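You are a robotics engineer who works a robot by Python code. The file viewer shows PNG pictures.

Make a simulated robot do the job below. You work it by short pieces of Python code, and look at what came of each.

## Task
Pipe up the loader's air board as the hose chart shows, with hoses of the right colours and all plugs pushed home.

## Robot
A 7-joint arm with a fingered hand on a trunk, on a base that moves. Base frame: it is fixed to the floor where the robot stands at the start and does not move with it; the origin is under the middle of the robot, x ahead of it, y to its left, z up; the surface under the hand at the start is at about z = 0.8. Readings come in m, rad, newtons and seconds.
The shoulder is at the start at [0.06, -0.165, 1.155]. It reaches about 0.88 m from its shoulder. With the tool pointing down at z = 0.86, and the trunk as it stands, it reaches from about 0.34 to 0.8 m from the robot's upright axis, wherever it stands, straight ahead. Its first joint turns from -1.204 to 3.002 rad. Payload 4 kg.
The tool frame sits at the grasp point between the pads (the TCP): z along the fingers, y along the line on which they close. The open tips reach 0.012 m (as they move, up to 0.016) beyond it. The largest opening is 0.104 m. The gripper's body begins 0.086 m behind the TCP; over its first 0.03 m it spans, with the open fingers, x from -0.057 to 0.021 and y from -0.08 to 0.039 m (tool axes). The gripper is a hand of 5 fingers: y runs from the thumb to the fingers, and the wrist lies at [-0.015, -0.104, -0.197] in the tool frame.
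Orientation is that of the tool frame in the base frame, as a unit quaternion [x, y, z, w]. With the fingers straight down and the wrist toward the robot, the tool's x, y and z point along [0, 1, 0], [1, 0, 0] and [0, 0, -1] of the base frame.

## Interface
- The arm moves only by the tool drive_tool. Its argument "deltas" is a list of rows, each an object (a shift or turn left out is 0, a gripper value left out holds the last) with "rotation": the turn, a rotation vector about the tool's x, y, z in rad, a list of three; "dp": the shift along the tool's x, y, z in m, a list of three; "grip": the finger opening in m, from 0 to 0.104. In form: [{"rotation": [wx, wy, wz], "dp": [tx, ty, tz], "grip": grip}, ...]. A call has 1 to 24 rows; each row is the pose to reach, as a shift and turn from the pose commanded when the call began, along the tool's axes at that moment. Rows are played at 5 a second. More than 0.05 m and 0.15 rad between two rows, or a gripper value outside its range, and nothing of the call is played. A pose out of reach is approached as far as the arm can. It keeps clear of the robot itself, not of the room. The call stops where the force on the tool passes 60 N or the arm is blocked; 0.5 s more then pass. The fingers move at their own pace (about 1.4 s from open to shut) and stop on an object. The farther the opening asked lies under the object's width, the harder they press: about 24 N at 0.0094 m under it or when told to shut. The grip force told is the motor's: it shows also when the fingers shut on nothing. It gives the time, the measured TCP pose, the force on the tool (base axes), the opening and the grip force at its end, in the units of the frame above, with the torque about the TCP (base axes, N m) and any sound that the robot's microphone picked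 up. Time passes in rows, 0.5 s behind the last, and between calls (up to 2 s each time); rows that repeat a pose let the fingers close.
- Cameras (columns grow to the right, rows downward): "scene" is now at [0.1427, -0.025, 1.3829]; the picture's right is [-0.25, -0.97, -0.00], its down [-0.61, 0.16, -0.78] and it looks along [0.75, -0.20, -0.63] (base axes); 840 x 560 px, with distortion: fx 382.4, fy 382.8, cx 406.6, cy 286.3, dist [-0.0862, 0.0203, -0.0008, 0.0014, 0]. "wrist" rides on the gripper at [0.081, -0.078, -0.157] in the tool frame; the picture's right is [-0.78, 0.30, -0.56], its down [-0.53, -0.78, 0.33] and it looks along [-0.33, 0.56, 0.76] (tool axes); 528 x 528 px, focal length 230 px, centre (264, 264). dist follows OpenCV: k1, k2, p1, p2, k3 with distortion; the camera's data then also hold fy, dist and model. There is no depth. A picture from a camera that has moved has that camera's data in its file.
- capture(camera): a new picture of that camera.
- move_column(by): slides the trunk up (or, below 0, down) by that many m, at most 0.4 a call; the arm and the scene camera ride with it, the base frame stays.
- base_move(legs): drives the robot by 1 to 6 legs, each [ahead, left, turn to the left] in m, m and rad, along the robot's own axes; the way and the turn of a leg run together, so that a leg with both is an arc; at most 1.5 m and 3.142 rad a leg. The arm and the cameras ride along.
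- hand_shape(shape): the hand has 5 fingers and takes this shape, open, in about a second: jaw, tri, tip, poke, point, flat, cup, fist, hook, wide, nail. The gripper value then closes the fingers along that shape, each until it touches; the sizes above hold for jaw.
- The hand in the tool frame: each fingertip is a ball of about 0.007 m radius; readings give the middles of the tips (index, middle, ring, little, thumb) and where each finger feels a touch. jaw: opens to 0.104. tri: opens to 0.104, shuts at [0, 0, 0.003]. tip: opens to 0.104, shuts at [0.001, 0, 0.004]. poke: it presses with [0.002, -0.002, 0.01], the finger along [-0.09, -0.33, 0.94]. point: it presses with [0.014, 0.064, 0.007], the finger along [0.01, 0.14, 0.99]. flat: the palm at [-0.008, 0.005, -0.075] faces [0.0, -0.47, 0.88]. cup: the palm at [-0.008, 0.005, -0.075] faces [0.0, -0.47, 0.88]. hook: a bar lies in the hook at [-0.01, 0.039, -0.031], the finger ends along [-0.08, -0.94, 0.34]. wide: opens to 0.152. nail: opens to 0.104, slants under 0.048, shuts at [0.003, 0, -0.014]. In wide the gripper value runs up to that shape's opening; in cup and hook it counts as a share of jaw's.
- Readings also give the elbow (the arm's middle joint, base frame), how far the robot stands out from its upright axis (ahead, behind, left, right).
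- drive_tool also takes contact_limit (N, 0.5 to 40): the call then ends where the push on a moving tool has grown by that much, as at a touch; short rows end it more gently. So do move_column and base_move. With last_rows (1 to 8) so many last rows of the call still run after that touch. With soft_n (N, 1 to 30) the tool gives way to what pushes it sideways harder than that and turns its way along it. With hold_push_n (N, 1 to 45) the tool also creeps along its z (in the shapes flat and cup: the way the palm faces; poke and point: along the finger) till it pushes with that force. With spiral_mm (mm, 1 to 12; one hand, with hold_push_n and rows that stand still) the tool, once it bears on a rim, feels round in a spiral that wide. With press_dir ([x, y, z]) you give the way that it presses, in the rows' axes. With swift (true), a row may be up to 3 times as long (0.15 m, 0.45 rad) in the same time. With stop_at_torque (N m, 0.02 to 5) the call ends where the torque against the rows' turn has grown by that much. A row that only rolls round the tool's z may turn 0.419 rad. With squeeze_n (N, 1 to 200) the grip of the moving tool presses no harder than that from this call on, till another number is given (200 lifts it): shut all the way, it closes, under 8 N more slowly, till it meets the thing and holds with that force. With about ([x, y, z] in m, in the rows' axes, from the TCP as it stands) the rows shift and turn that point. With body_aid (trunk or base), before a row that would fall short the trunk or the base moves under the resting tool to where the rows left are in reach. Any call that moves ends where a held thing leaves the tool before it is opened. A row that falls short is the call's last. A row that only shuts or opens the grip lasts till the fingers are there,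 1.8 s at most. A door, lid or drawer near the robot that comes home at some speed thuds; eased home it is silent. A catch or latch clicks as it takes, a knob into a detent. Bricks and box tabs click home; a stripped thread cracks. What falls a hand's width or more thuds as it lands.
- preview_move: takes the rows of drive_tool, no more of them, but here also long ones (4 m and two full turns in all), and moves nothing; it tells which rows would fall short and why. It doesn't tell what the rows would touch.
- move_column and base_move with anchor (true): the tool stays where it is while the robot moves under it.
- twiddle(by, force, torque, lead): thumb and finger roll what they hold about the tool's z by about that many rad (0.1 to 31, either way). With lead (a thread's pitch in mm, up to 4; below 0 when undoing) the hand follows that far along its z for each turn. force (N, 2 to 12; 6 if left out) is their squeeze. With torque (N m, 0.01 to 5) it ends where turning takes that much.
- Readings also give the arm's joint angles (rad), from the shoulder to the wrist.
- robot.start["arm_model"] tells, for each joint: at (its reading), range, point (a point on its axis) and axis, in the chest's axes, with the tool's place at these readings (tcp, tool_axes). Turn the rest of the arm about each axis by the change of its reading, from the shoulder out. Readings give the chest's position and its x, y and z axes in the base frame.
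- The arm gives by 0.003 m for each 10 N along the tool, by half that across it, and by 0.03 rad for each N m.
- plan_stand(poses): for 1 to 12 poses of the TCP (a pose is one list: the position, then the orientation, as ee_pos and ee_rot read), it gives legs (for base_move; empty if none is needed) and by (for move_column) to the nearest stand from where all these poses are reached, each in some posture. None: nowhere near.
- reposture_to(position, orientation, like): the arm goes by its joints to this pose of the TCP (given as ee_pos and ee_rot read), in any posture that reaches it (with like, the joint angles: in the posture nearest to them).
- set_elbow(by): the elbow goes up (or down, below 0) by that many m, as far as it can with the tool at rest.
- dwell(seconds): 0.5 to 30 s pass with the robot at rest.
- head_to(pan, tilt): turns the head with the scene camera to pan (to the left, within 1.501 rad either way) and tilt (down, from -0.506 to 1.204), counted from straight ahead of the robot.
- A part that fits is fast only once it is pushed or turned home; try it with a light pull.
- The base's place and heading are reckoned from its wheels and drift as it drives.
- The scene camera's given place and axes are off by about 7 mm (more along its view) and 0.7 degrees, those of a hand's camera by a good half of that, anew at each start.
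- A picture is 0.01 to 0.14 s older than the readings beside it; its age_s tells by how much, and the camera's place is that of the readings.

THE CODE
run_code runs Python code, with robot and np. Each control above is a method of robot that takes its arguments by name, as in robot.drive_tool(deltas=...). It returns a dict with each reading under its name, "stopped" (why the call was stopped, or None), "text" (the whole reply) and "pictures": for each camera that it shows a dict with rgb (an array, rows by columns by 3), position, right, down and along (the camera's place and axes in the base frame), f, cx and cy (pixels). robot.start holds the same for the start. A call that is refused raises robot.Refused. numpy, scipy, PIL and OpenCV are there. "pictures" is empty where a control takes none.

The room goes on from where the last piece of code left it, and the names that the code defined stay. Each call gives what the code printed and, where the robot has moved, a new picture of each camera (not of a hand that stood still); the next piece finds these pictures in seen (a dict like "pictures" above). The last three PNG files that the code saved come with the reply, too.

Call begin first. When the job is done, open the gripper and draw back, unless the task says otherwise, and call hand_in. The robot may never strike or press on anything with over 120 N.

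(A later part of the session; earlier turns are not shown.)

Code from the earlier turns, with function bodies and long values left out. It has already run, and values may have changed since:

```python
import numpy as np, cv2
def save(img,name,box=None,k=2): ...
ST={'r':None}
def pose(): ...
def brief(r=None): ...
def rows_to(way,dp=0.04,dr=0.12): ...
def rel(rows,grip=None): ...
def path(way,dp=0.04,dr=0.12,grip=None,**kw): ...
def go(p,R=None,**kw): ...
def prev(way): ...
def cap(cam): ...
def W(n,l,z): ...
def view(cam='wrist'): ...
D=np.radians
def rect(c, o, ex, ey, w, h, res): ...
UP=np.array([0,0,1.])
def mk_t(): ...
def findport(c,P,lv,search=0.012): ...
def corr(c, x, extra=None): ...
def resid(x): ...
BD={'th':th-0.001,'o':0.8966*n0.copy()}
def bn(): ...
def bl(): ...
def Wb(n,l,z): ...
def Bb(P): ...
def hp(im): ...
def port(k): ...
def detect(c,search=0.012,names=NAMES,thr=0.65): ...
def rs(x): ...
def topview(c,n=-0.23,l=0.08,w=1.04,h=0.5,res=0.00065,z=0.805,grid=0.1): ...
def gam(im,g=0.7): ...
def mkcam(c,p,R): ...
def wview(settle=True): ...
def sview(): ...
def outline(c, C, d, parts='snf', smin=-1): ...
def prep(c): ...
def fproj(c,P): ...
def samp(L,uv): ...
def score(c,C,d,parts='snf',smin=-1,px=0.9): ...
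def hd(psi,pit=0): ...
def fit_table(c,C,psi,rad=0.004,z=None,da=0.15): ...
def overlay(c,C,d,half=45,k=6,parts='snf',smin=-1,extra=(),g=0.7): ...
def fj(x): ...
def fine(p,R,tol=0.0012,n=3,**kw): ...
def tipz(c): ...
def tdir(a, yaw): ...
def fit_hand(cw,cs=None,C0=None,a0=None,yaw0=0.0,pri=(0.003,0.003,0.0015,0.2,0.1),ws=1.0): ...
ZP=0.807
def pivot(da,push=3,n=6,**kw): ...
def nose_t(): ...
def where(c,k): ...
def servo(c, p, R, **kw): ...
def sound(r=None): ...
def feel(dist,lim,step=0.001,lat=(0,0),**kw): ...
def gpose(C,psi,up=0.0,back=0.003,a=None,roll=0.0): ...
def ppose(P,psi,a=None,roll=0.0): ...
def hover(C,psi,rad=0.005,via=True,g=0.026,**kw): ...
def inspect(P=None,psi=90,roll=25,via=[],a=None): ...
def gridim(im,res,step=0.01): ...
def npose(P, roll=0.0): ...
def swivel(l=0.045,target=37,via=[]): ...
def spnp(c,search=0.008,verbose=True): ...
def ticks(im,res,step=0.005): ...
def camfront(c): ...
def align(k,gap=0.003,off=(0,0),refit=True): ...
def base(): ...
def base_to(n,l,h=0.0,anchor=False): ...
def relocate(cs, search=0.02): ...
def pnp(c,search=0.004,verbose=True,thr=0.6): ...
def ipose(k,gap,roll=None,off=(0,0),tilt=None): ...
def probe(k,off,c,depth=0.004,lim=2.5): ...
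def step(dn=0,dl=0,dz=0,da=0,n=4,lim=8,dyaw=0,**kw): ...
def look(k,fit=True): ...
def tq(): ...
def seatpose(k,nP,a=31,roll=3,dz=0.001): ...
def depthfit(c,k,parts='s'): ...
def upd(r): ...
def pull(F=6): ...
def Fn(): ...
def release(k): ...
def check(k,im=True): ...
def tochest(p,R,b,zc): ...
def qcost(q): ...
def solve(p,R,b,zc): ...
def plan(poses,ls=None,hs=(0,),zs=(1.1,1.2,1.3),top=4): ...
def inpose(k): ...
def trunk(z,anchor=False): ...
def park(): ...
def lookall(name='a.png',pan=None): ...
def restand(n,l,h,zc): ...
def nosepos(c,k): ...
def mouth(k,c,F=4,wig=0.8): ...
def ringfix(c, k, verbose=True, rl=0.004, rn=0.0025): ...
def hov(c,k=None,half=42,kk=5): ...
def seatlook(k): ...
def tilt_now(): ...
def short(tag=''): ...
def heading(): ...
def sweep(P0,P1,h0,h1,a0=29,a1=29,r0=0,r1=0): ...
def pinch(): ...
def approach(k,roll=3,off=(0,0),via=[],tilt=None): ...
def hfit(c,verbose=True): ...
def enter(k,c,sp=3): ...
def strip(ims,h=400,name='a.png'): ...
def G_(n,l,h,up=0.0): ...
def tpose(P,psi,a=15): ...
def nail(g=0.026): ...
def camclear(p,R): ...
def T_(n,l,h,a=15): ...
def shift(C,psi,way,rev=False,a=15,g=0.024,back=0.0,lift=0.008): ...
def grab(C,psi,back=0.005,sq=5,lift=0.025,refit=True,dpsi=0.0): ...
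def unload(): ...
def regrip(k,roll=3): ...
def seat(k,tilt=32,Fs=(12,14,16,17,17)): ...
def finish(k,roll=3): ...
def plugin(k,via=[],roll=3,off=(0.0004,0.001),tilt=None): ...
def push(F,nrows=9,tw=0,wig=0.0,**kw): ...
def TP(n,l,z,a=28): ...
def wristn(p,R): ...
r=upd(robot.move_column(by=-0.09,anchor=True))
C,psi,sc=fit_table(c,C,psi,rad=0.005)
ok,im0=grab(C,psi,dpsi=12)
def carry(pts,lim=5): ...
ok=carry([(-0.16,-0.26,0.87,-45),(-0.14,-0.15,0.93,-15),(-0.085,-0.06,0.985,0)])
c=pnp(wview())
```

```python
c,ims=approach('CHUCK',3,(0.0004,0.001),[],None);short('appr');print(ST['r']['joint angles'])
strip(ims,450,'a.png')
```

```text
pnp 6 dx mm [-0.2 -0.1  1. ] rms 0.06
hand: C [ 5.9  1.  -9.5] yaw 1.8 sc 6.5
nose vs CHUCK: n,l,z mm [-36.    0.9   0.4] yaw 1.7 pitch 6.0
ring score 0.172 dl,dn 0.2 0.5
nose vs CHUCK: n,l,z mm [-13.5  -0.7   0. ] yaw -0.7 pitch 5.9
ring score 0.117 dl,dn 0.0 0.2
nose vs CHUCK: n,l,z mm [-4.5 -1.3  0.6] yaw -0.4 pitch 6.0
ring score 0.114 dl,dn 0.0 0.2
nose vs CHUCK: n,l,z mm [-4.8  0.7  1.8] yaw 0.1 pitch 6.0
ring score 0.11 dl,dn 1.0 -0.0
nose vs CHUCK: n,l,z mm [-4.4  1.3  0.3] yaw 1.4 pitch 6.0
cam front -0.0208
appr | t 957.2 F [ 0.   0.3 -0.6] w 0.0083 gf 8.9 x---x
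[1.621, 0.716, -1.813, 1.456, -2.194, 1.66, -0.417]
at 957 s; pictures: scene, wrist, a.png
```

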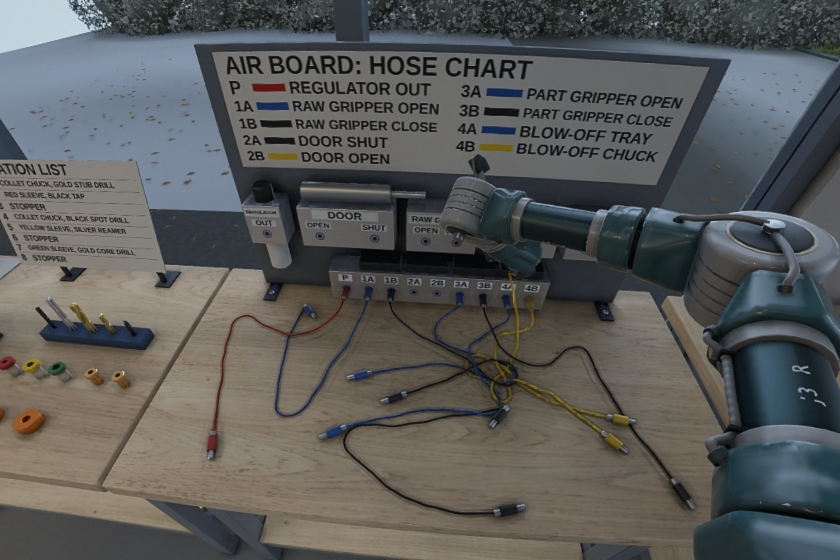

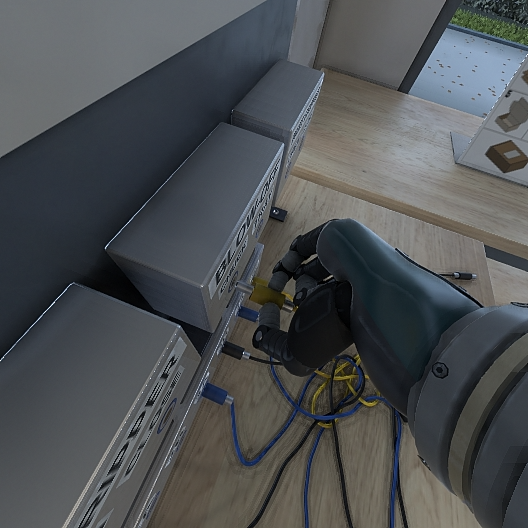

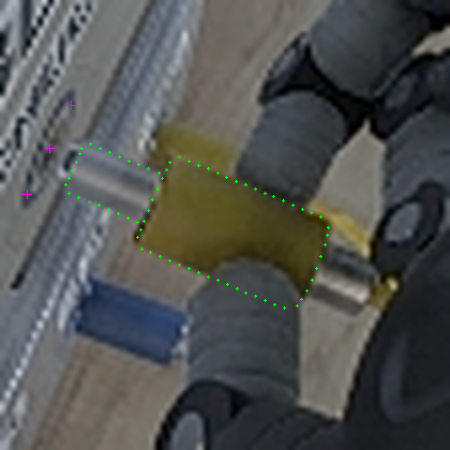

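```python
c,e=enter('CHUCK',c);ims=[hov(c,'CHUCK')]
if e[0]>=0.002:
    ok,i2=finish('CHUCK',3);ims+=i2[-2:];print(ok)
strip(ims,400,'a.png')
```

```text
feel moved [3.5 0.4 2.2] stop=False | t 958.6 F [-1.3 -0.6 -0.7] w 0.0086 gf 10.5 x---x
   >> 963.5 the tool went since the first touch: [0.007, -0.0033, -0.0016]
stopped in row 4: it sank and bears again, or is held from two sides; the commanded pose i | t 963.5 F [-4.1 -0.5 -0.8] w 0.0079 gf 24.5 x---x
hand: C [ 4.7  1.  -9.9] yaw 0.9 sc 5.8
nose vs CHUCK: n,l,z mm [5.9 0.2 0.8] yaw 0.2 pitch 6.8
   gap 8.0 sc 5.0 pinch [-23.2   1.7   0.7] tq [-0.01  0.02  0.02] cam -0.0109
step [-0.7 -0.9  0.7] stop=False | t 964.5 F [-4.9  0.1 -2.9] w 0.0077 gf 23.9 x---x
   >> 968.0 heard: snap
push 12: [ 7.3 -1.2  2.8]  | t 968.0 F [-10.    0.8  -2.4] w 0.0077 gf 23.9 x---x
   gap 0.8 sc 5.0 pinch [-16.2   0.    3.7] tq [-0.02  0.06 -0.01] cam -0.0033
push 15: [0.9 0.4 0.1]  | t 970.2 F [-15.2  -0.7  -1.7] w 0.0075 gf 24.3 x---x
   gap 0.4 sc 6.0 pinch [-15.3   1.    3.7] tq [-0.04  0.04 -0.05] cam -0.0023
step [-0.6  0.1 -0.1] stop=False | t 971.0 F [-4.6  0.  -0.5] w 0.0078 gf 24.0 x---x
step [-1.6 -0.4  0.7] stop=False | t 971.9 F [ 1.7  0.5 -2.9] w 0.0074 gf 24.1 x---x
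released | t 974.9 F [-0.8  0.5 -0.6] w 0.0186 gf 0.0 
pnp 5 dx mm [-0.9  0.5 -0. ] rms 0.06
CHECK CHUCK gap -2.0 sc 8.2
True
at 976 s; pictures: scene, wrist, a.png
```

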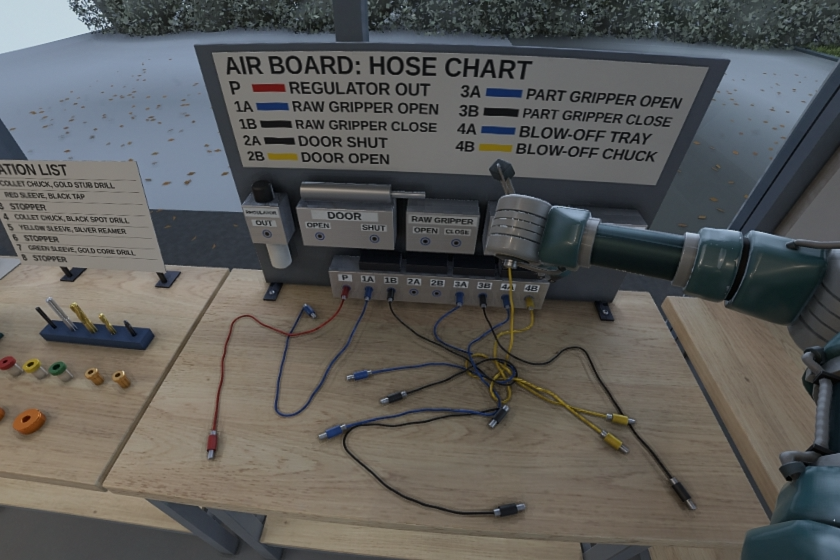

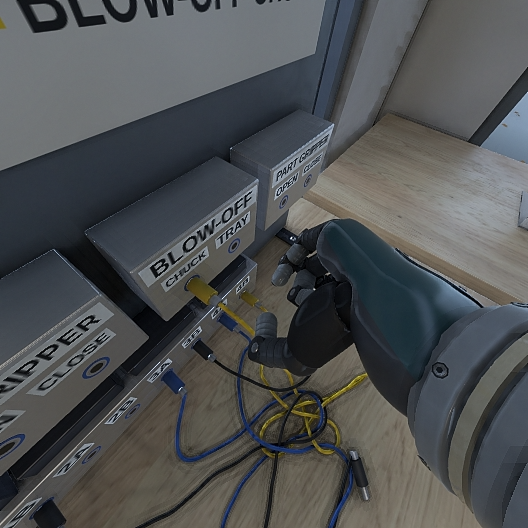

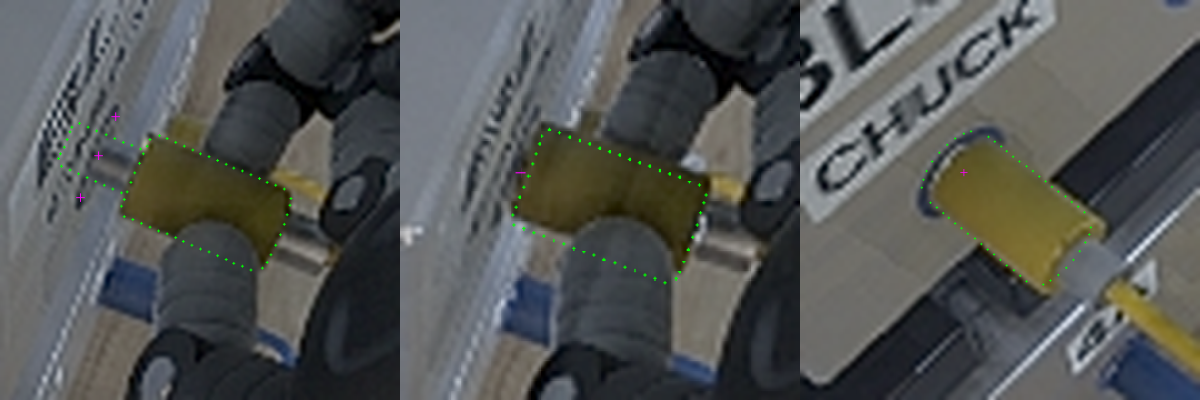

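```python
go(*ppose(Wb(-0.2,-0.12,1.02),BD['th']+D(0),D(27)))
cs=lookall()
C,psi,sc=fit_table(cs,Wb(-0.377,-0.328,ZP),BD['th']+D(-162),rad=0.01);print(Bb(C),np.degrees(psi-BD['th']),sc)
hh=np.degrees(psi-BD['th']);hh=(hh+200)%360-200
A=D(24)
w1=sweep(pinch(),C+0.07*UP,0,hh,27,24)
w2=sweep(C+0.06*UP,Wb(-0.1,-0.267,0.98),hh,0,24,27)
print(prev(w1+[gpose(C,psi,-0.004)]+w2+[inpose('PCLOSE')]))
print([wristn(*w) for w in w1+w2])
```

```text
[-0.3767 -0.3257  0.807 ] -158.73429344290872 6.330311298370361
every row is in reach
fingertips at the last pose, as now bent (base frame): [[0.781, -0.501, 0.983], [0.765, -0.475, 1.011], [0.748, -0.466, 1.013], [0.736, -0.462, 1.016], [0.791, -0.462, 0.987]]
[array([-0.253, -0.031,  1.142]), array([-0.205, -0.111,  1.107]), array([-0.197, -0.244,  1.072]), array([-0.255, -0.389,  1.037]), array([-0.172, -0.28 ,  1.054]), array([-0.154, -0.184,  1.081]), array([-0.178, -0.14 ,  1.108]), array([-0.199, -0.164,  1.135])]
at 978 s; pictures: scene, wrist, a.png
```

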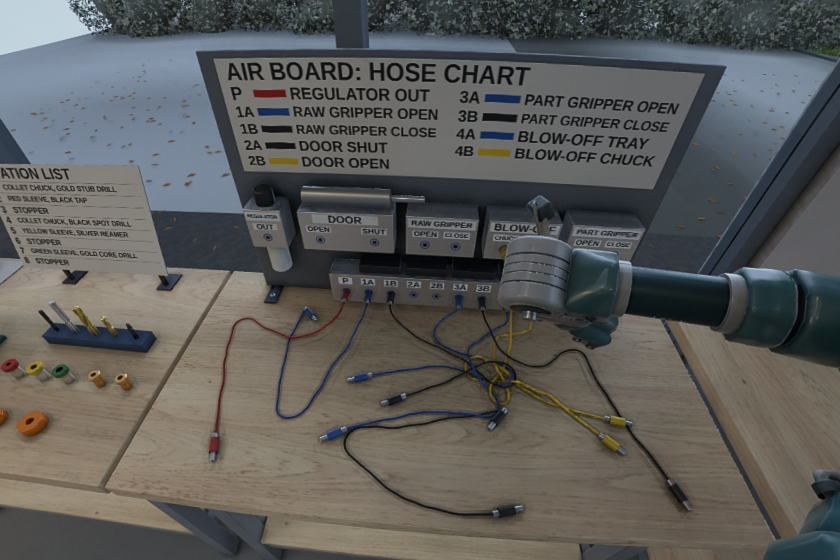

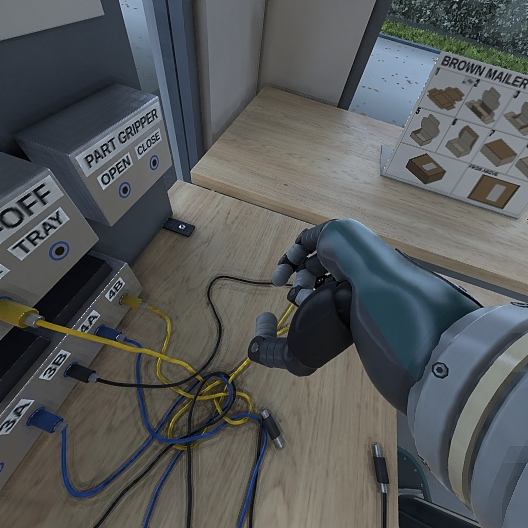

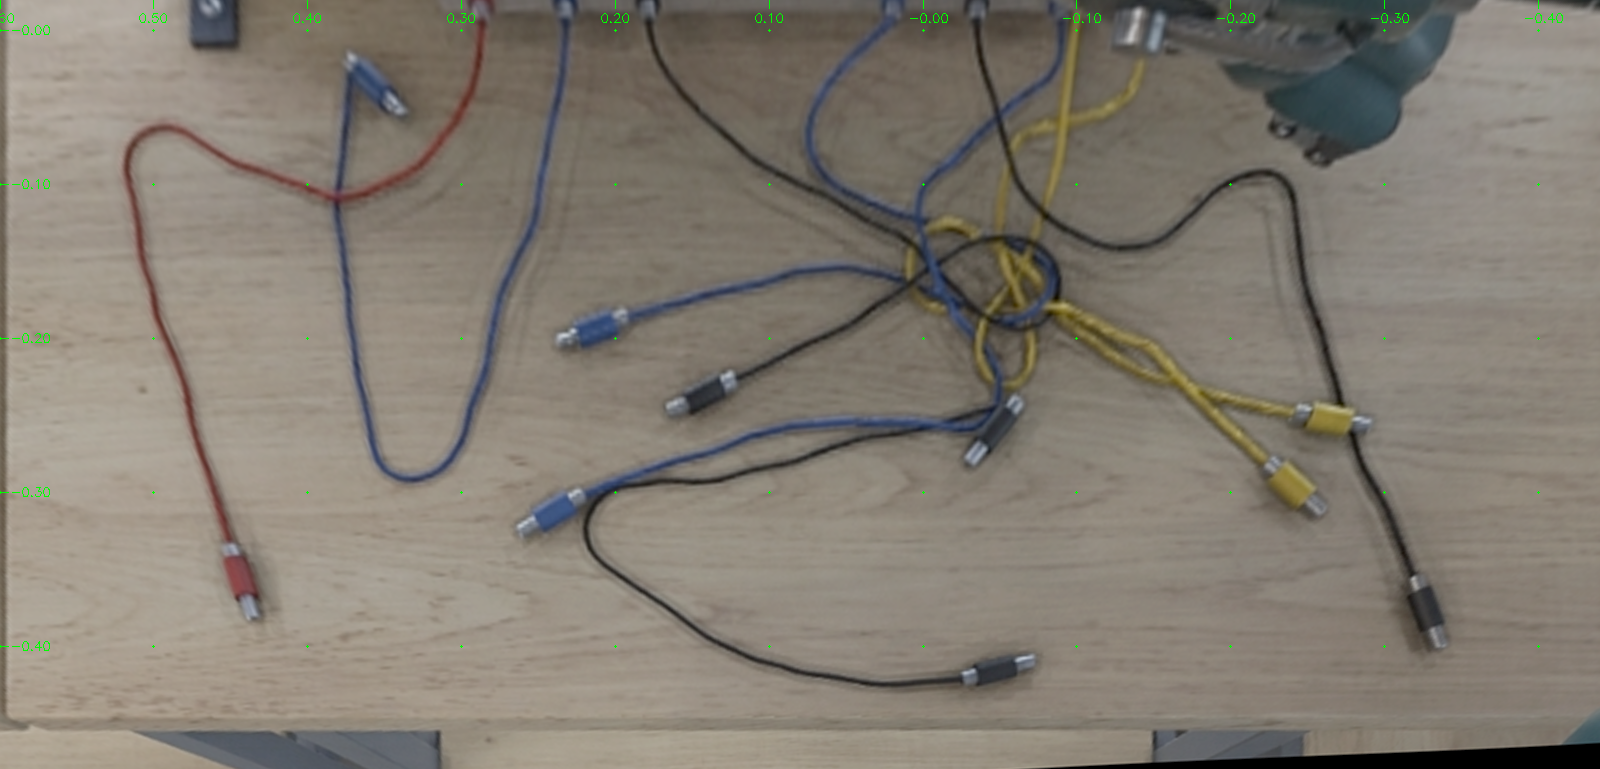

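```python
ok=path(w1);print(ok)
h=hover(C,psi,via=False)
if h is not None and h[2]>4.5:
    ok,im0=grab(h[0],h[1]);print(ok);strip([im0],400,'a.png')
```

```text
True
fit [-0.375  -0.3257  0.807 ] -159.4 6.6
fit [-0.375  -0.3267  0.807 ] -159.2 6.9
down | t 990.0 F [ 0.4 -0.5  3.2] w 0.025 gf 0.0 x---x
lift (tips z 0.8089) | t 993.5 F [ 0.2  0.3 -0.2] w 0.0076 gf 5.6 x---x
hand: C [ 7.3 -0.3 -8.9] yaw -3.1 sc 7.4
True
at 994 s; pictures: scene, wrist, a.png
```

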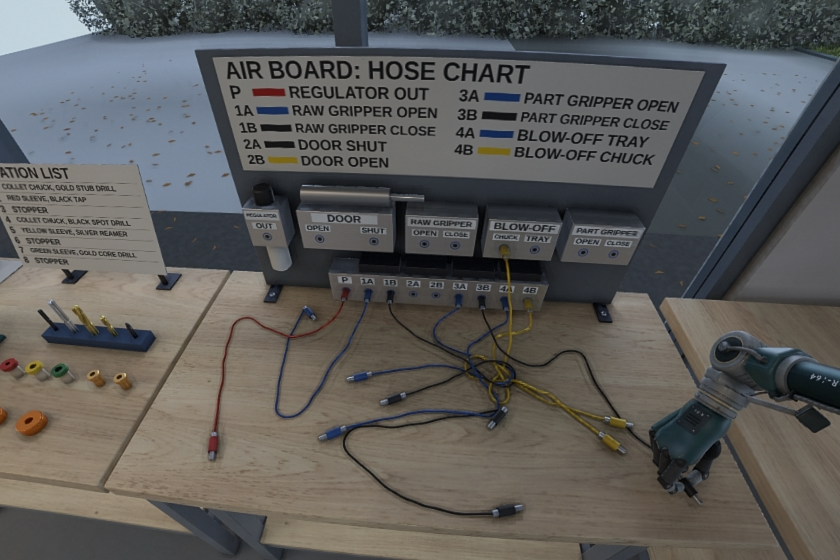

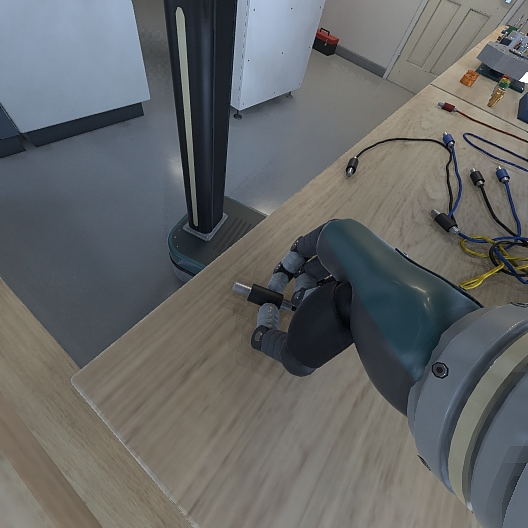

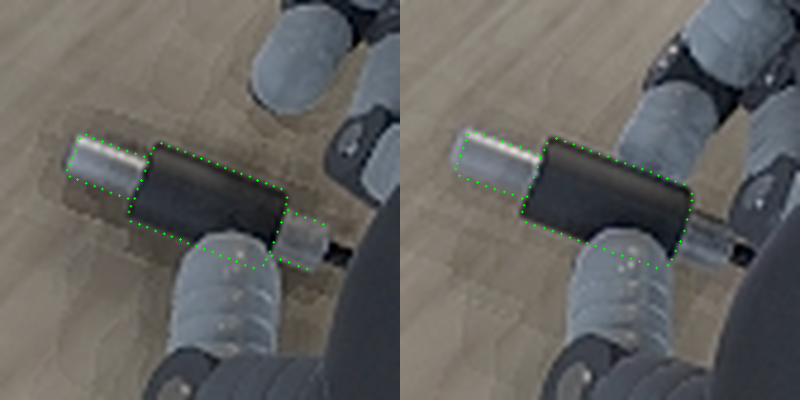

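```python
ok=carry([(-0.35,-0.39,0.84,-150),(-0.30,-0.385,0.88,-115),(-0.24,-0.35,0.92,-78),(-0.17,-0.31,0.96,-40),(-0.09,-0.27,0.985,0)]);print(ok)
if ok:
    c,ims=approach('PCLOSE',3,(0.0004,0.001),[],None);short('appr');print(ST['r']['joint angles']);strip(ims,450,'a.png')
```

```text
at -0.35,-0.39,0.84,-150 | t 994.6 F [ 0.7  0.3 -0.3] w 0.0076 gf 5.5 x---x
at -0.3,-0.385,0.88,-115 | t 996.6 F [-0.9  0.1  0. ] w 0.0076 gf 5.1 x---x
at -0.24,-0.35,0.92,-78 | t 998.4 F [-0.  -0.3 -0.7] w 0.0076 gf 5.0 x---x
at -0.17,-0.31,0.96,-40 | t 1000.2 F [-0.6 -0.2 -1. ] w 0.0081 gf 5.1 x---x
at -0.09,-0.27,0.985,0 | t 1001.9 F [-0.3  0.5  0.3] w 0.0081 gf 5.8 x---x
True
pnp 2 dx mm [-0.8 -0.6 -0.6] rms 0.05
hand: C [ 7.6 -0.3 -8.8] yaw -0.7 sc 9.5
nose vs PCLOSE: n,l,z mm [-35.2  -1.2  -0.3] yaw -2.4 pitch 6.3
ring score 0.208 dl,dn 0.0 0.2
nose vs PCLOSE: n,l,z mm [-14.8   1.1   0.5] yaw 1.0 pitch 6.0
ring score 0.113 dl,dn 1.0 1.0
nose vs PCLOSE: n,l,z mm [-3.6  1.   1.5] yaw 0.2 pitch 5.9
cam front -0.0154
appr | t 1006.5 F [-0.4  0.1  0.4] w 0.0071 gf 8.7 x---x
[1.798, 1.073, -2.108, 1.431, -2.169, 1.351, -0.6]
at 1007 s; pictures: scene, wrist, a.png
```

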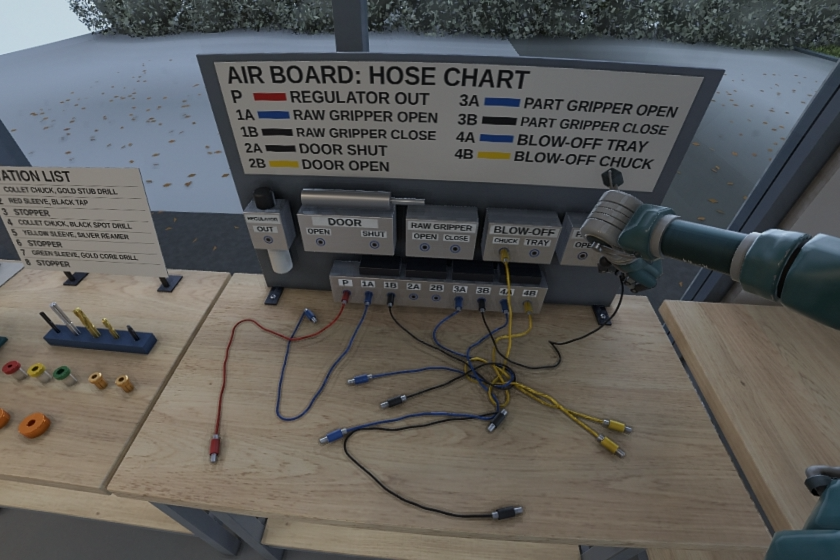

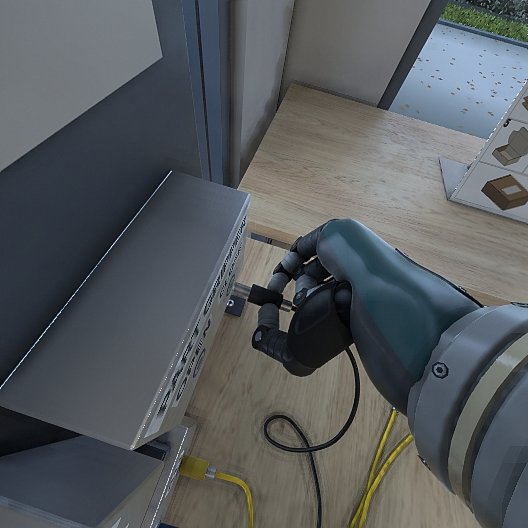

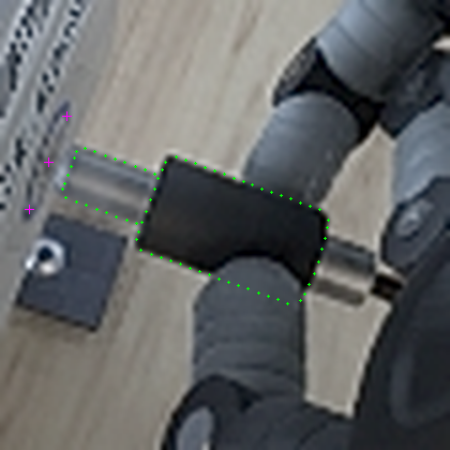

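```python
def pushin(k,c,roll=3):
    c,e=enter(k,c);ims=[hov(c,k)];ok=False
    if e[0]>=0.002:
        ok,i2=finish(k,roll);ims+=i2[-2:]
    print(k,'OK' if ok else 'NOT DONE');strip(ims,400,'a.png');return ok
pushin('PCLOSE',c)
```

```text
feel moved [ 1.7 -1.1 -0.6] stop=False | t 1007.8 F [-1.2 -0.4 -0.1] w 0.0071 gf 10.9 x---x
   >> 1025.6 the tool went since the first touch: [0.0044, -0.0026, 0.0036]
None | t 1025.6 F [-5.   0.8 -1.5] w 0.0061 gf 24.6 x---x
hand: C [ 7.2 -0.6 -9. ] yaw -7.7 sc 7.8
nose vs PCLOSE: n,l,z mm [8.7 3.3 6.5] yaw 6.8 pitch 9.3
   gap 3.8 sc 6.7 pinch [-22.3   0.1   4.4] tq [-0.04  0.06  0.04] cam -0.0136
step [-1.5  0.6  0.8] stop=False | t 1026.7 F [ 1.6  3.6 -3.4] w 0.006 gf 23.9 x---x
push 12: [ 2.9 -1.4  0.5]  | t 1030.3 F [-11.7   3.7  -3.9] w 0.0069 gf 24.5 x---x
   gap 3.4 sc 4.4 pinch [-20.1  -1.2   5.1] tq [-0.    0.03 -0.04] cam -0.0113
step [-0.9  0.9  0.5] stop=False | t 1031.3 F [-9.2  1.2 -0.7] w 0.0069 gf 24.0 x---x
   >> 1034.9 heard: snap
push 14: [ 4.9  0.3 -2.3]  | t 1034.9 F [-14.5   3.7  -3. ] w 0.0069 gf 24.1 x---x
   gap 0.0 sc 8.7 pinch [-16.3   0.9   3.7] tq [-0.06  0.07 -0.02] cam -0.0071
push 15: [ 0.4 -0.8 -0.4]  | t 1037.0 F [-14.3   3.5  -3. ] w 0.0068 gf 24.0 x---x
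   gap 0.4 sc 8.5 pinch [-16.    1.    3.7] tq [-0.01  0.02  0.03] cam -0.0074
step [-0.5 -0.9 -0.6] stop=False | t 1037.7 F [-7.5  2.6 -1.1] w 0.0066 gf 23.7 x---x
step [-2.7  1.3  1.1] stop=False | t 1038.5 F [ 2.6  1.2 -0.7] w 0.0063 gf 24.1 x---x
released | t 1041.6 F [ 0.4 -0.3 -0.1] w 0.0196 gf 0.1 
pnp 1 dx mm [-0.8 -0.2 -0.3] rms 0.02
CHECK PCLOSE gap -1.6 sc 8.0
PCLOSE OK
at 1043 s; pictures: scene, wrist, a.png
```

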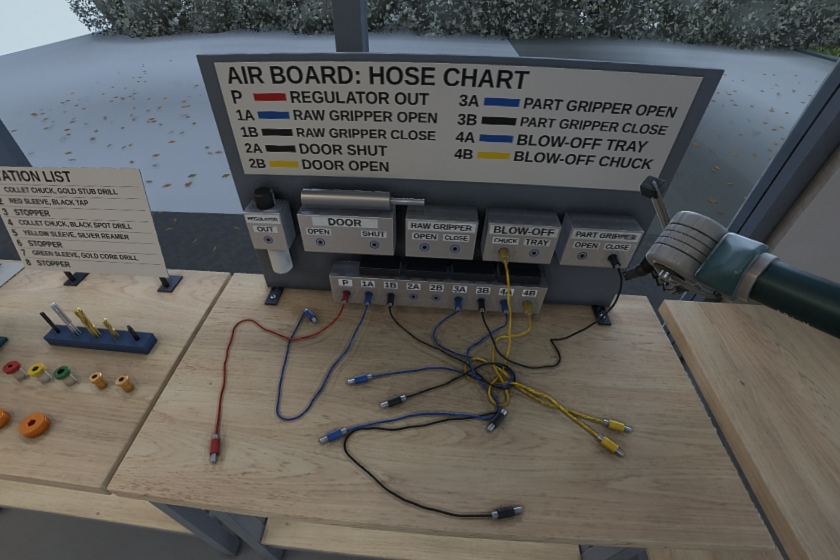

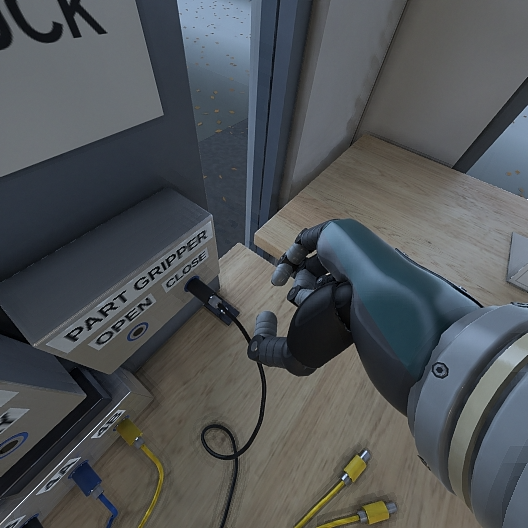

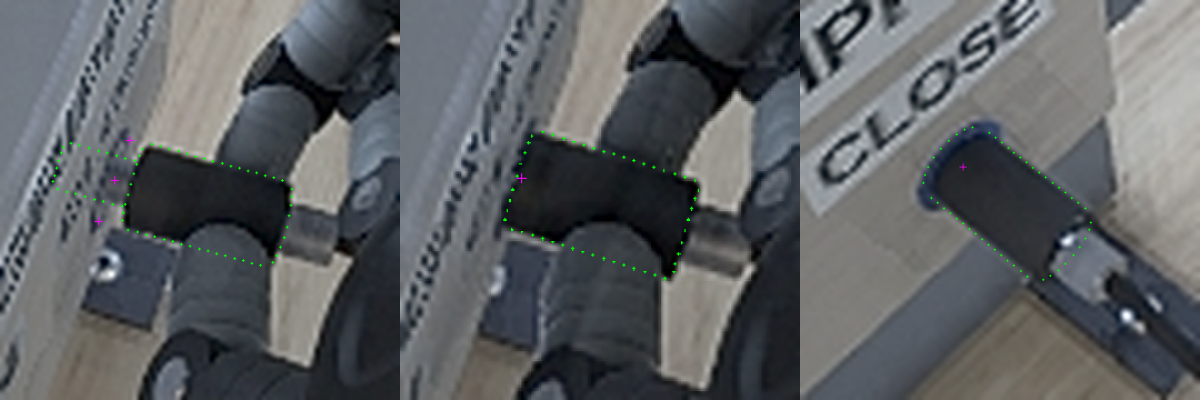

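```python
path([ppose(Wb(-0.2,-0.25,1.0),BD['th']+D(10),D(27)),ppose(Wb(-0.24,-0.09,0.87),BD['th']+D(0),D(20))])
c=wview();save(gam(topview(c,-0.17,-0.03,0.26,0.22,0.00025,0.808,0.05)),'a.png',k=1)
```

```text
at 1046 s; pictures: scene, wrist, a.png
```

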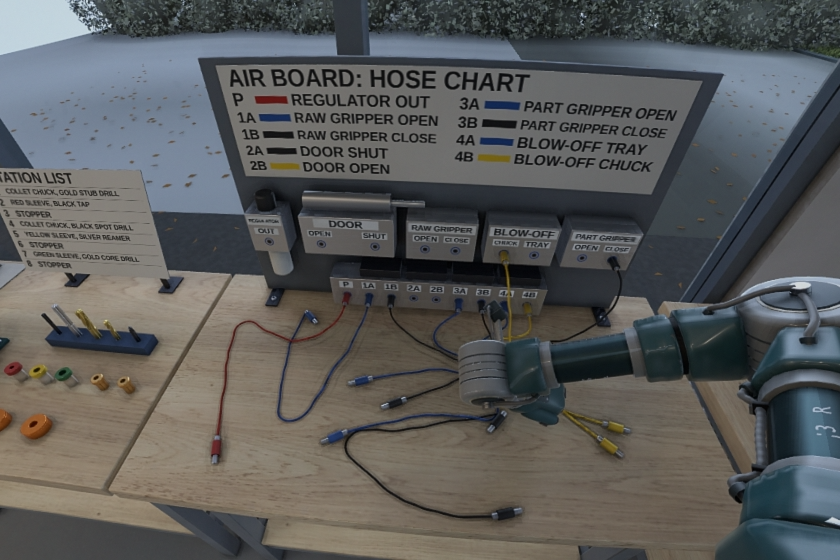

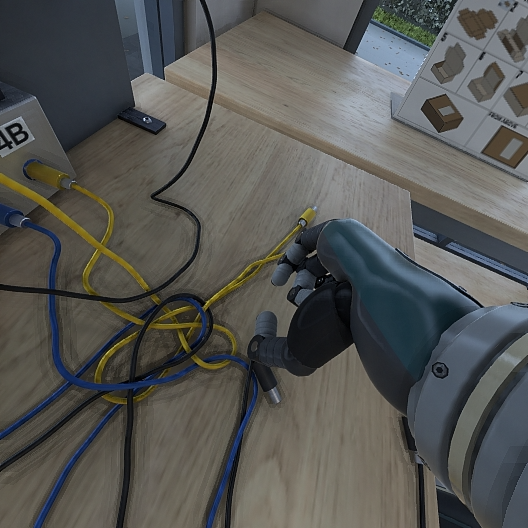

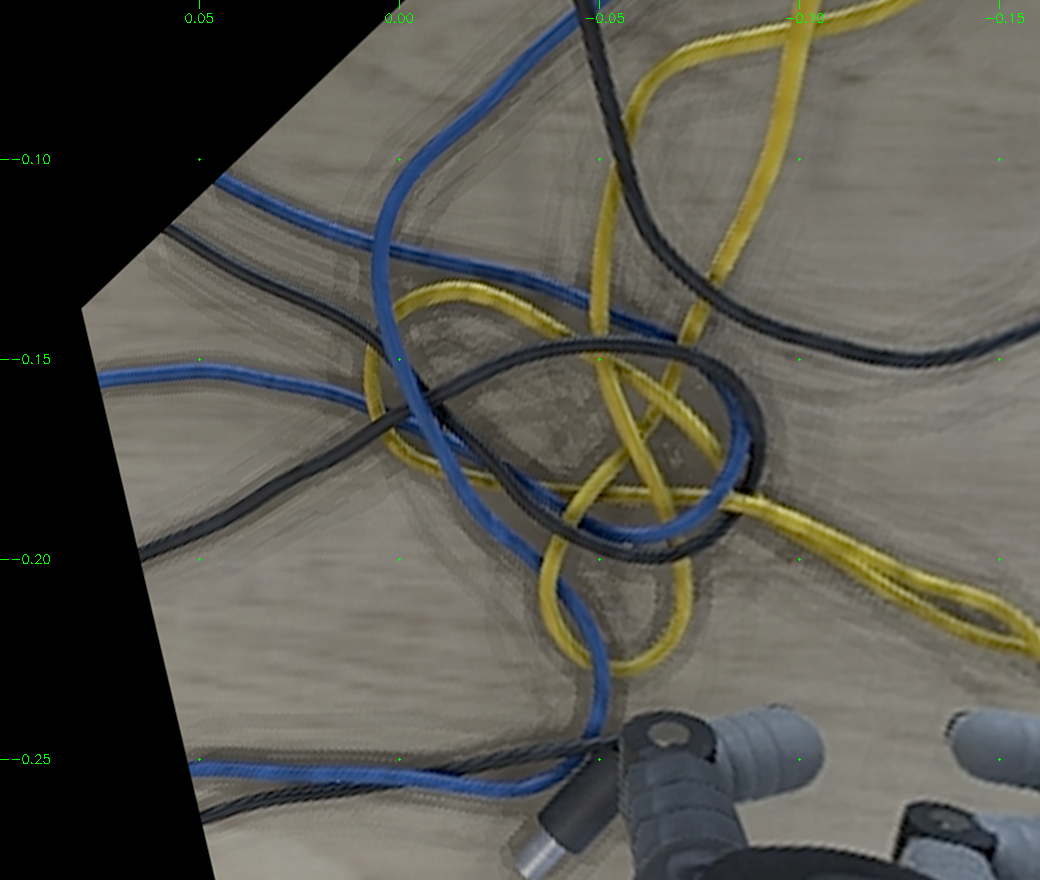

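```python
go(*ppose(Wb(-0.25,-0.33,0.95),BD['th']+D(-20),D(27)))
cs=spnp(sview(),verbose=False)
def locate(cs,n,l,h,rad=0.012):
    C,psi,sc=fit_table(cs,Wb(n,l,ZP),BD['th']+D(h),rad=rad);hh=np.degrees(psi-BD['th']);hh=h+(hh-h+180)%360-180
    print('plug',np.round(Bb(C)[:2],3),round(hh,1),round(sc,1));return C,BD['th']+D(hh),hh
save(gam(topview(cs)),'a.png',k=1)
```

```text
at 1048 s; pictures: scene, wrist, a.png
```

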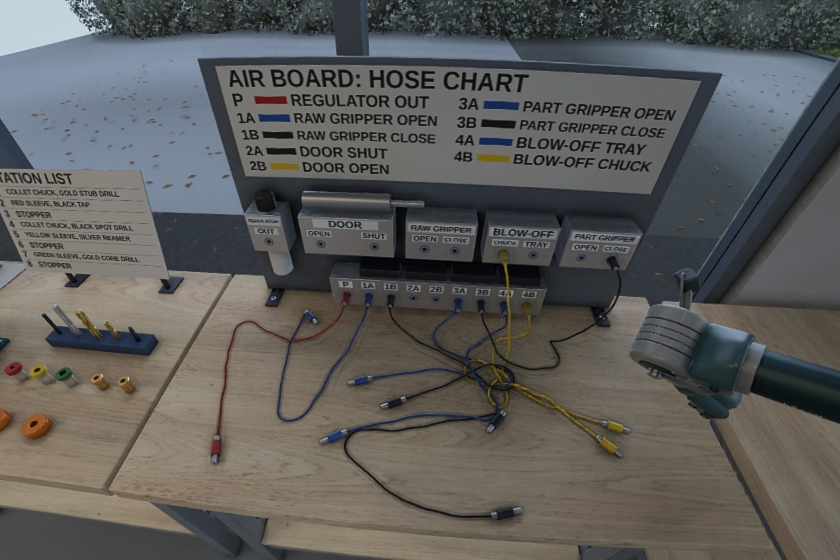

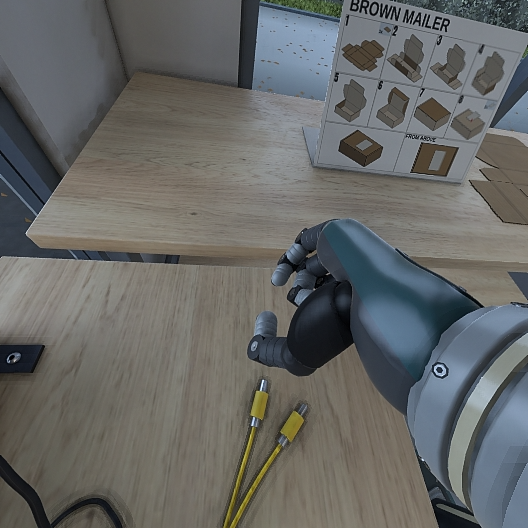

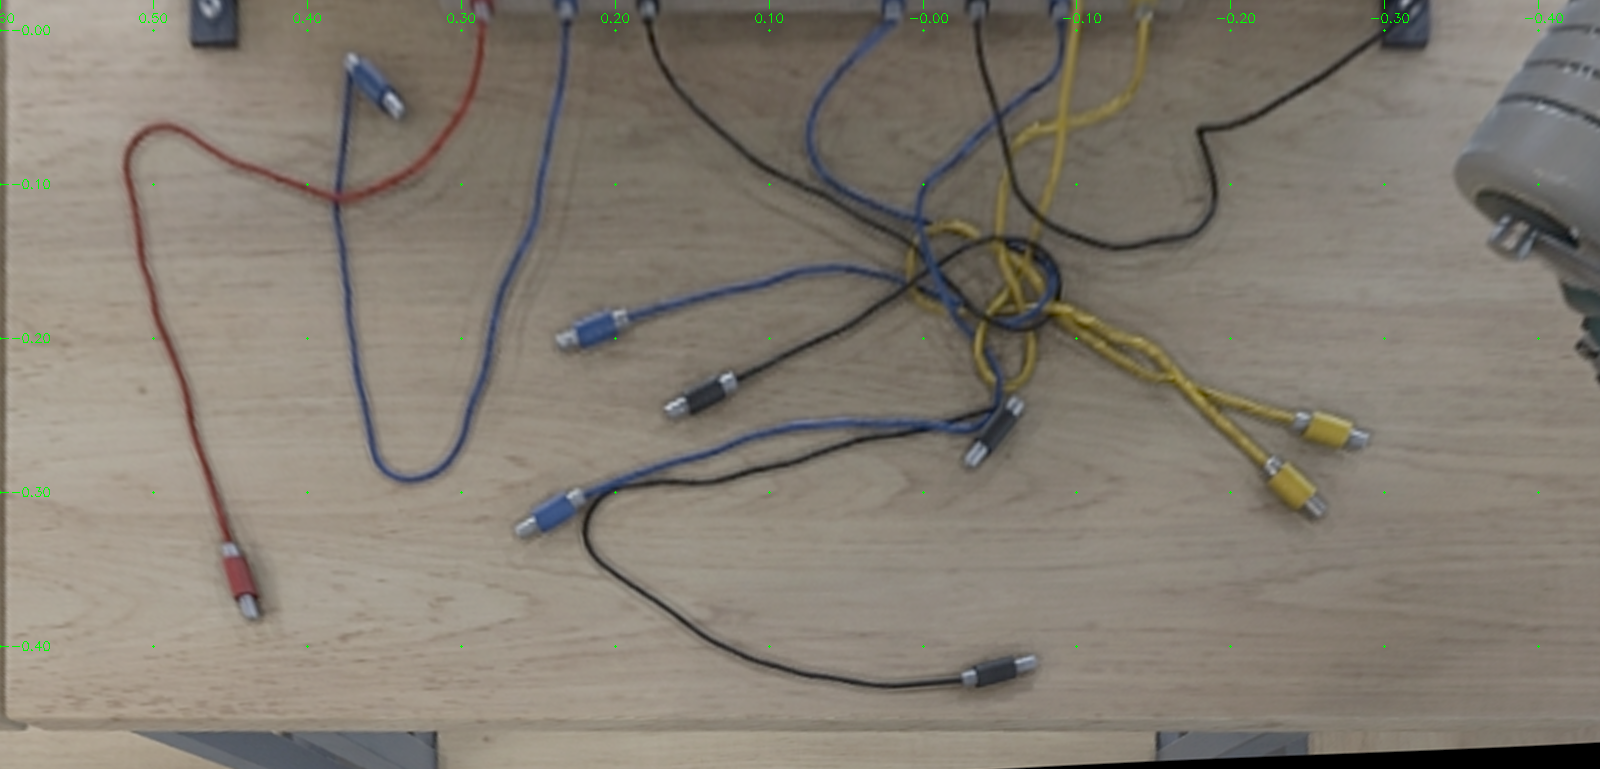

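```python
C,psi,hh=locate(cs,-0.297,-0.241,-133)
w1=sweep(pinch(),C+0.09*UP,-20,hh,27,15)
print(prev(w1+[T_(-0.297,-0.241,hh),T_(-0.34,-0.195,-135),G_(-0.34,-0.195,-140)]),[wristn(*w) for w in w1])
if path(w1):
    ok,im=shift(C,psi,[(-0.315,-0.22,hh,0.006),(-0.338,-0.19,-138,0.006)],g=0.024,back=0.0,lift=0.006)
    print(ok);strip([im],400,'b.png');cs=lookall()
```

```text
plug [-0.296 -0.239] -132.6 7.9
every row is in reach
fingertips at the last pose, as now bent (base frame): [[0.486, -0.31, 0.806], [0.517, -0.322, 0.833], [0.536, -0.316, 0.834], [0.547, -0.312, 0.835], [0.503, -0.346, 0.808]] [array([-0.226, -0.169,  1.095]), array([-0.172, -0.202,  1.082]), array([-0.177, -0.262,  1.069])]
fit [-0.2948 -0.2396  0.807 ] -134.0 7.2
down | t 1063.3 F [0.6 0.  3.1] w 0.0239 gf 0.0 ----x
shut | t 1065.5 F [ 0.1 -0.1  2.6] w 0.01 gf 3.5 x---x
moved | t 1067.1 F [-0.2  1.  -0.1] w 0.0091 gf 3.0 x---x
True
at 1071 s; pictures: scene, wrist, b.png, a.png
```

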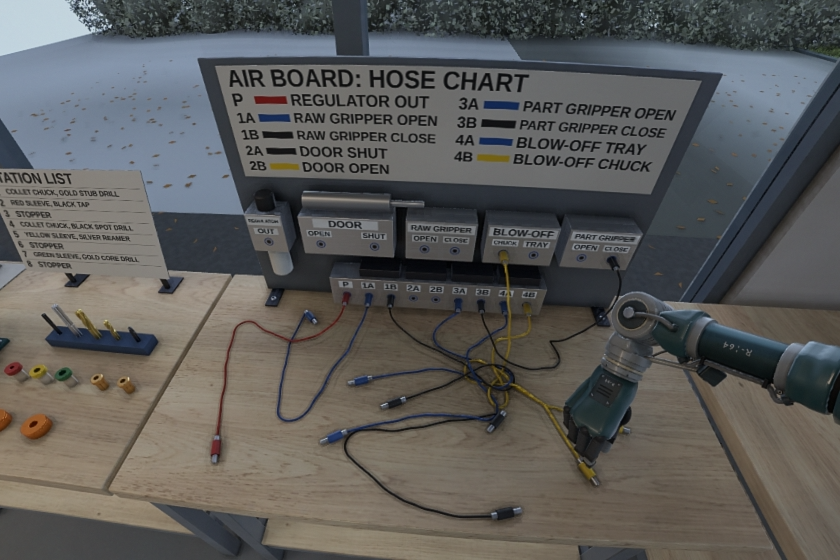

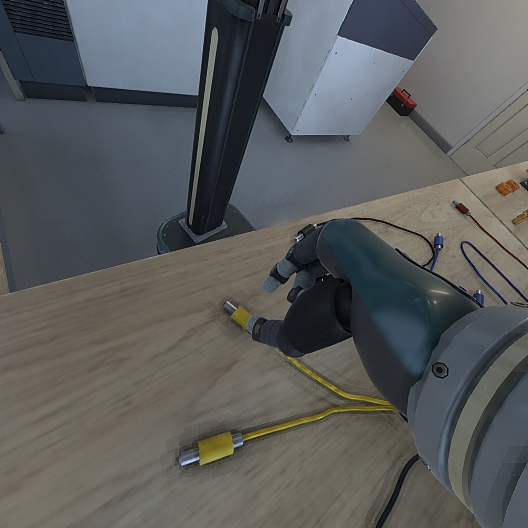

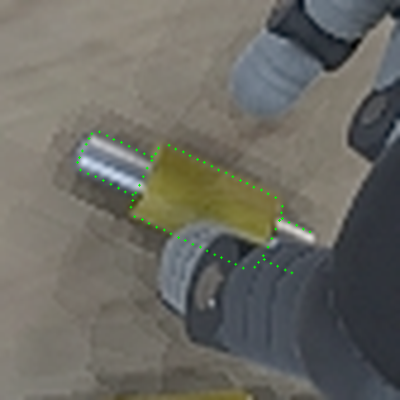

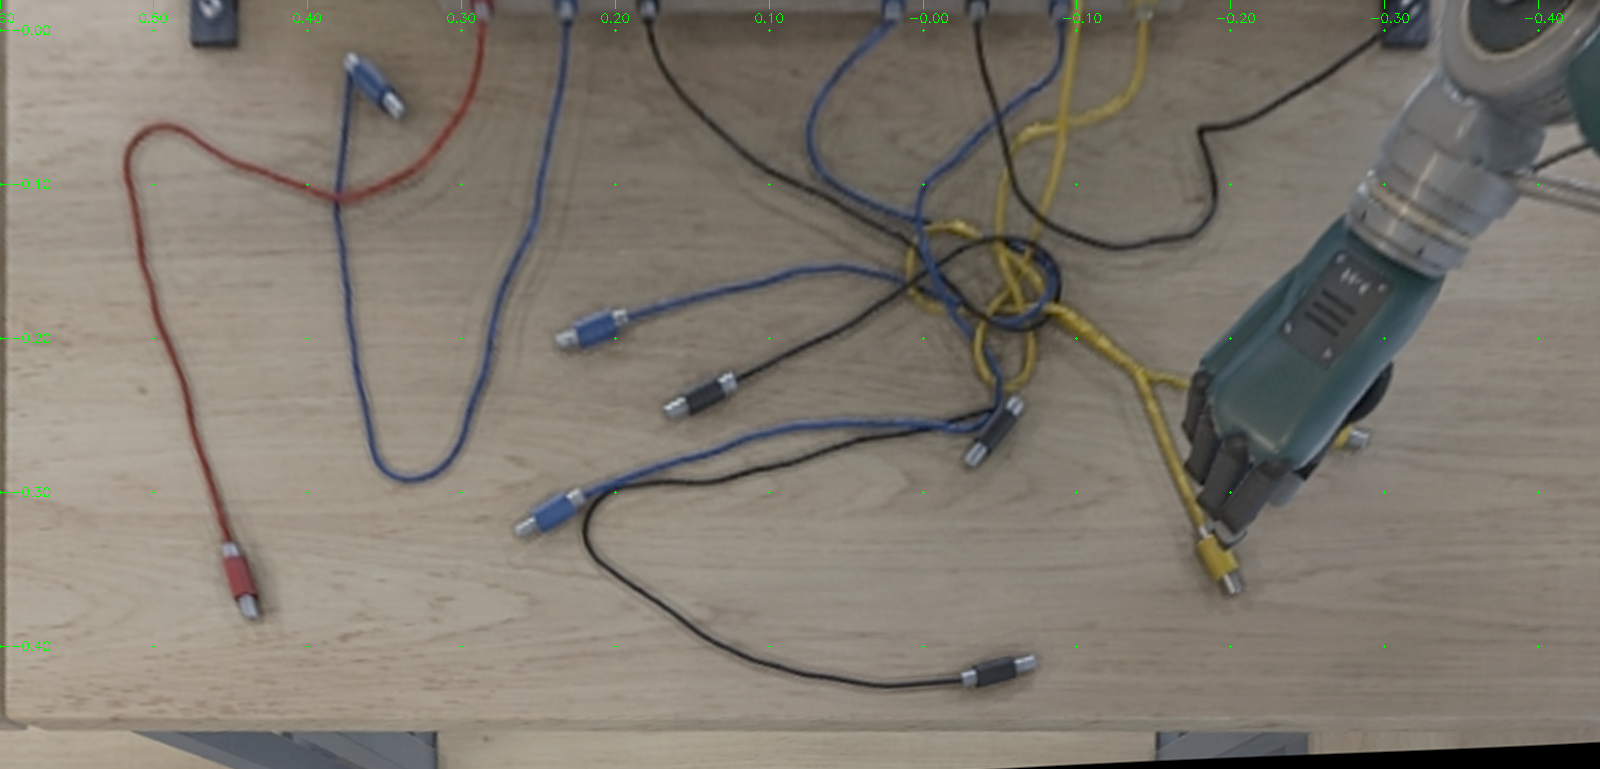

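```python
C,psi,hh=locate(cs,-0.261,-0.046,143)
w1=sweep(Wb(-0.338,-0.19,0.87),C+0.09*UP,-138,hh-180,15,15)
print(prev(w1+[T_(-0.275,-0.036,hh-180),T_(-0.31,-0.09,-20),G_(-0.30,-0.08,-120)]),[wristn(*w) for w in w1])
if path(w1):
    ok,im=shift(C,psi,[(-0.29,-0.05,hh-180+10,0.004),(-0.30,-0.075,hh-180+25,0.004),(-0.305,-0.1,hh-180+35,0.004)],rev=False if False else -np.pi,g=0.018,back=-0.018,lift=0.004) if False else (None,None)
print(hh)
```

```text
plug [-0.261 -0.047] 141.1 7.2
every row is in reach
fingertips at the last pose, as now bent (base frame): [[0.545, -0.215, 0.787], [0.583, -0.211, 0.831], [0.597, -0.201, 0.832], [0.607, -0.192, 0.833], [0.573, -0.242, 0.789]] [array([-0.196, -0.107,  1.051]), array([-0.208, -0.001,  1.06 ]), array([-0.246,  0.074,  1.069])]
141.10477483083395
at 1075 s; pictures: scene, wrist
```

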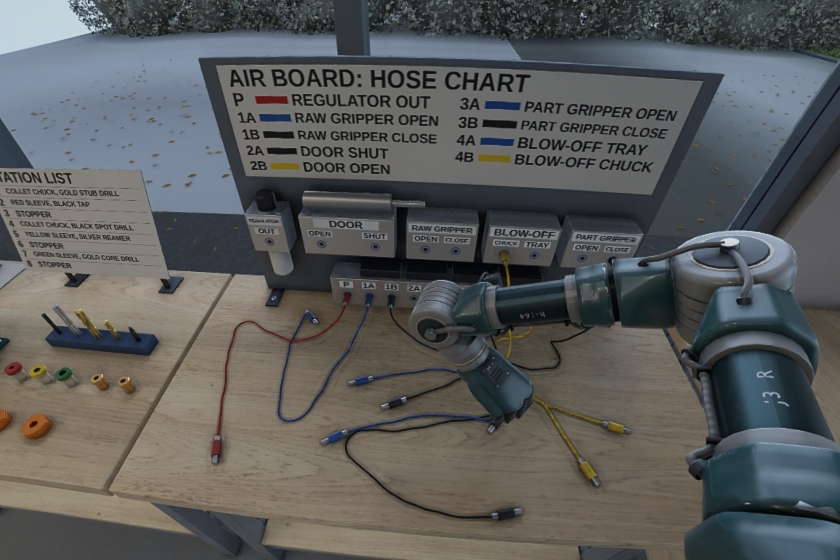

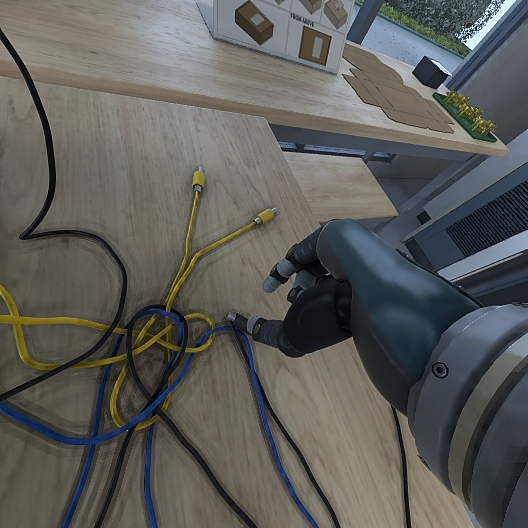

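```python
print(prev([T_(-0.275,-0.036,hh-180),T_(-0.295,-0.06,0),T_(-0.305,-0.11,60)]))
ok,im=shift(C,psi,[(-0.295,-0.06,180,0.004),(-0.305,-0.09,215,0.004),(-0.307,-0.108,238,0.004)],rev=True,g=0.018,back=-0.018,lift=0.004)
print(ok);strip([im],400,'b.png');cs=lookall()
```

```text
would fall short: row 3 (row 3: joint 3, 5 at its end (1 is at the shoulder); short by 0.013 m and 0.262 rad; another posture of the arm reaches the last pose; with body_aid the robot looks for a place from which the rows are in reach)
fingertips at the last pose, as now bent (base frame): [[0.562, -0.271, 0.808], [0.529, -0.27, 0.857], [0.516, -0.279, 0.86], [0.506, -0.288, 0.863], [0.534, -0.244, 0.81]]
fit [-0.2599 -0.046   0.807 ] 131.8 5.7
down | t 1083.4 F [-0.7  0.1  2.4] w 0.0198 gf 0.0 
too high 0.8121759247044903
False
at 1085 s; pictures: scene, wrist, b.png, a.png
```

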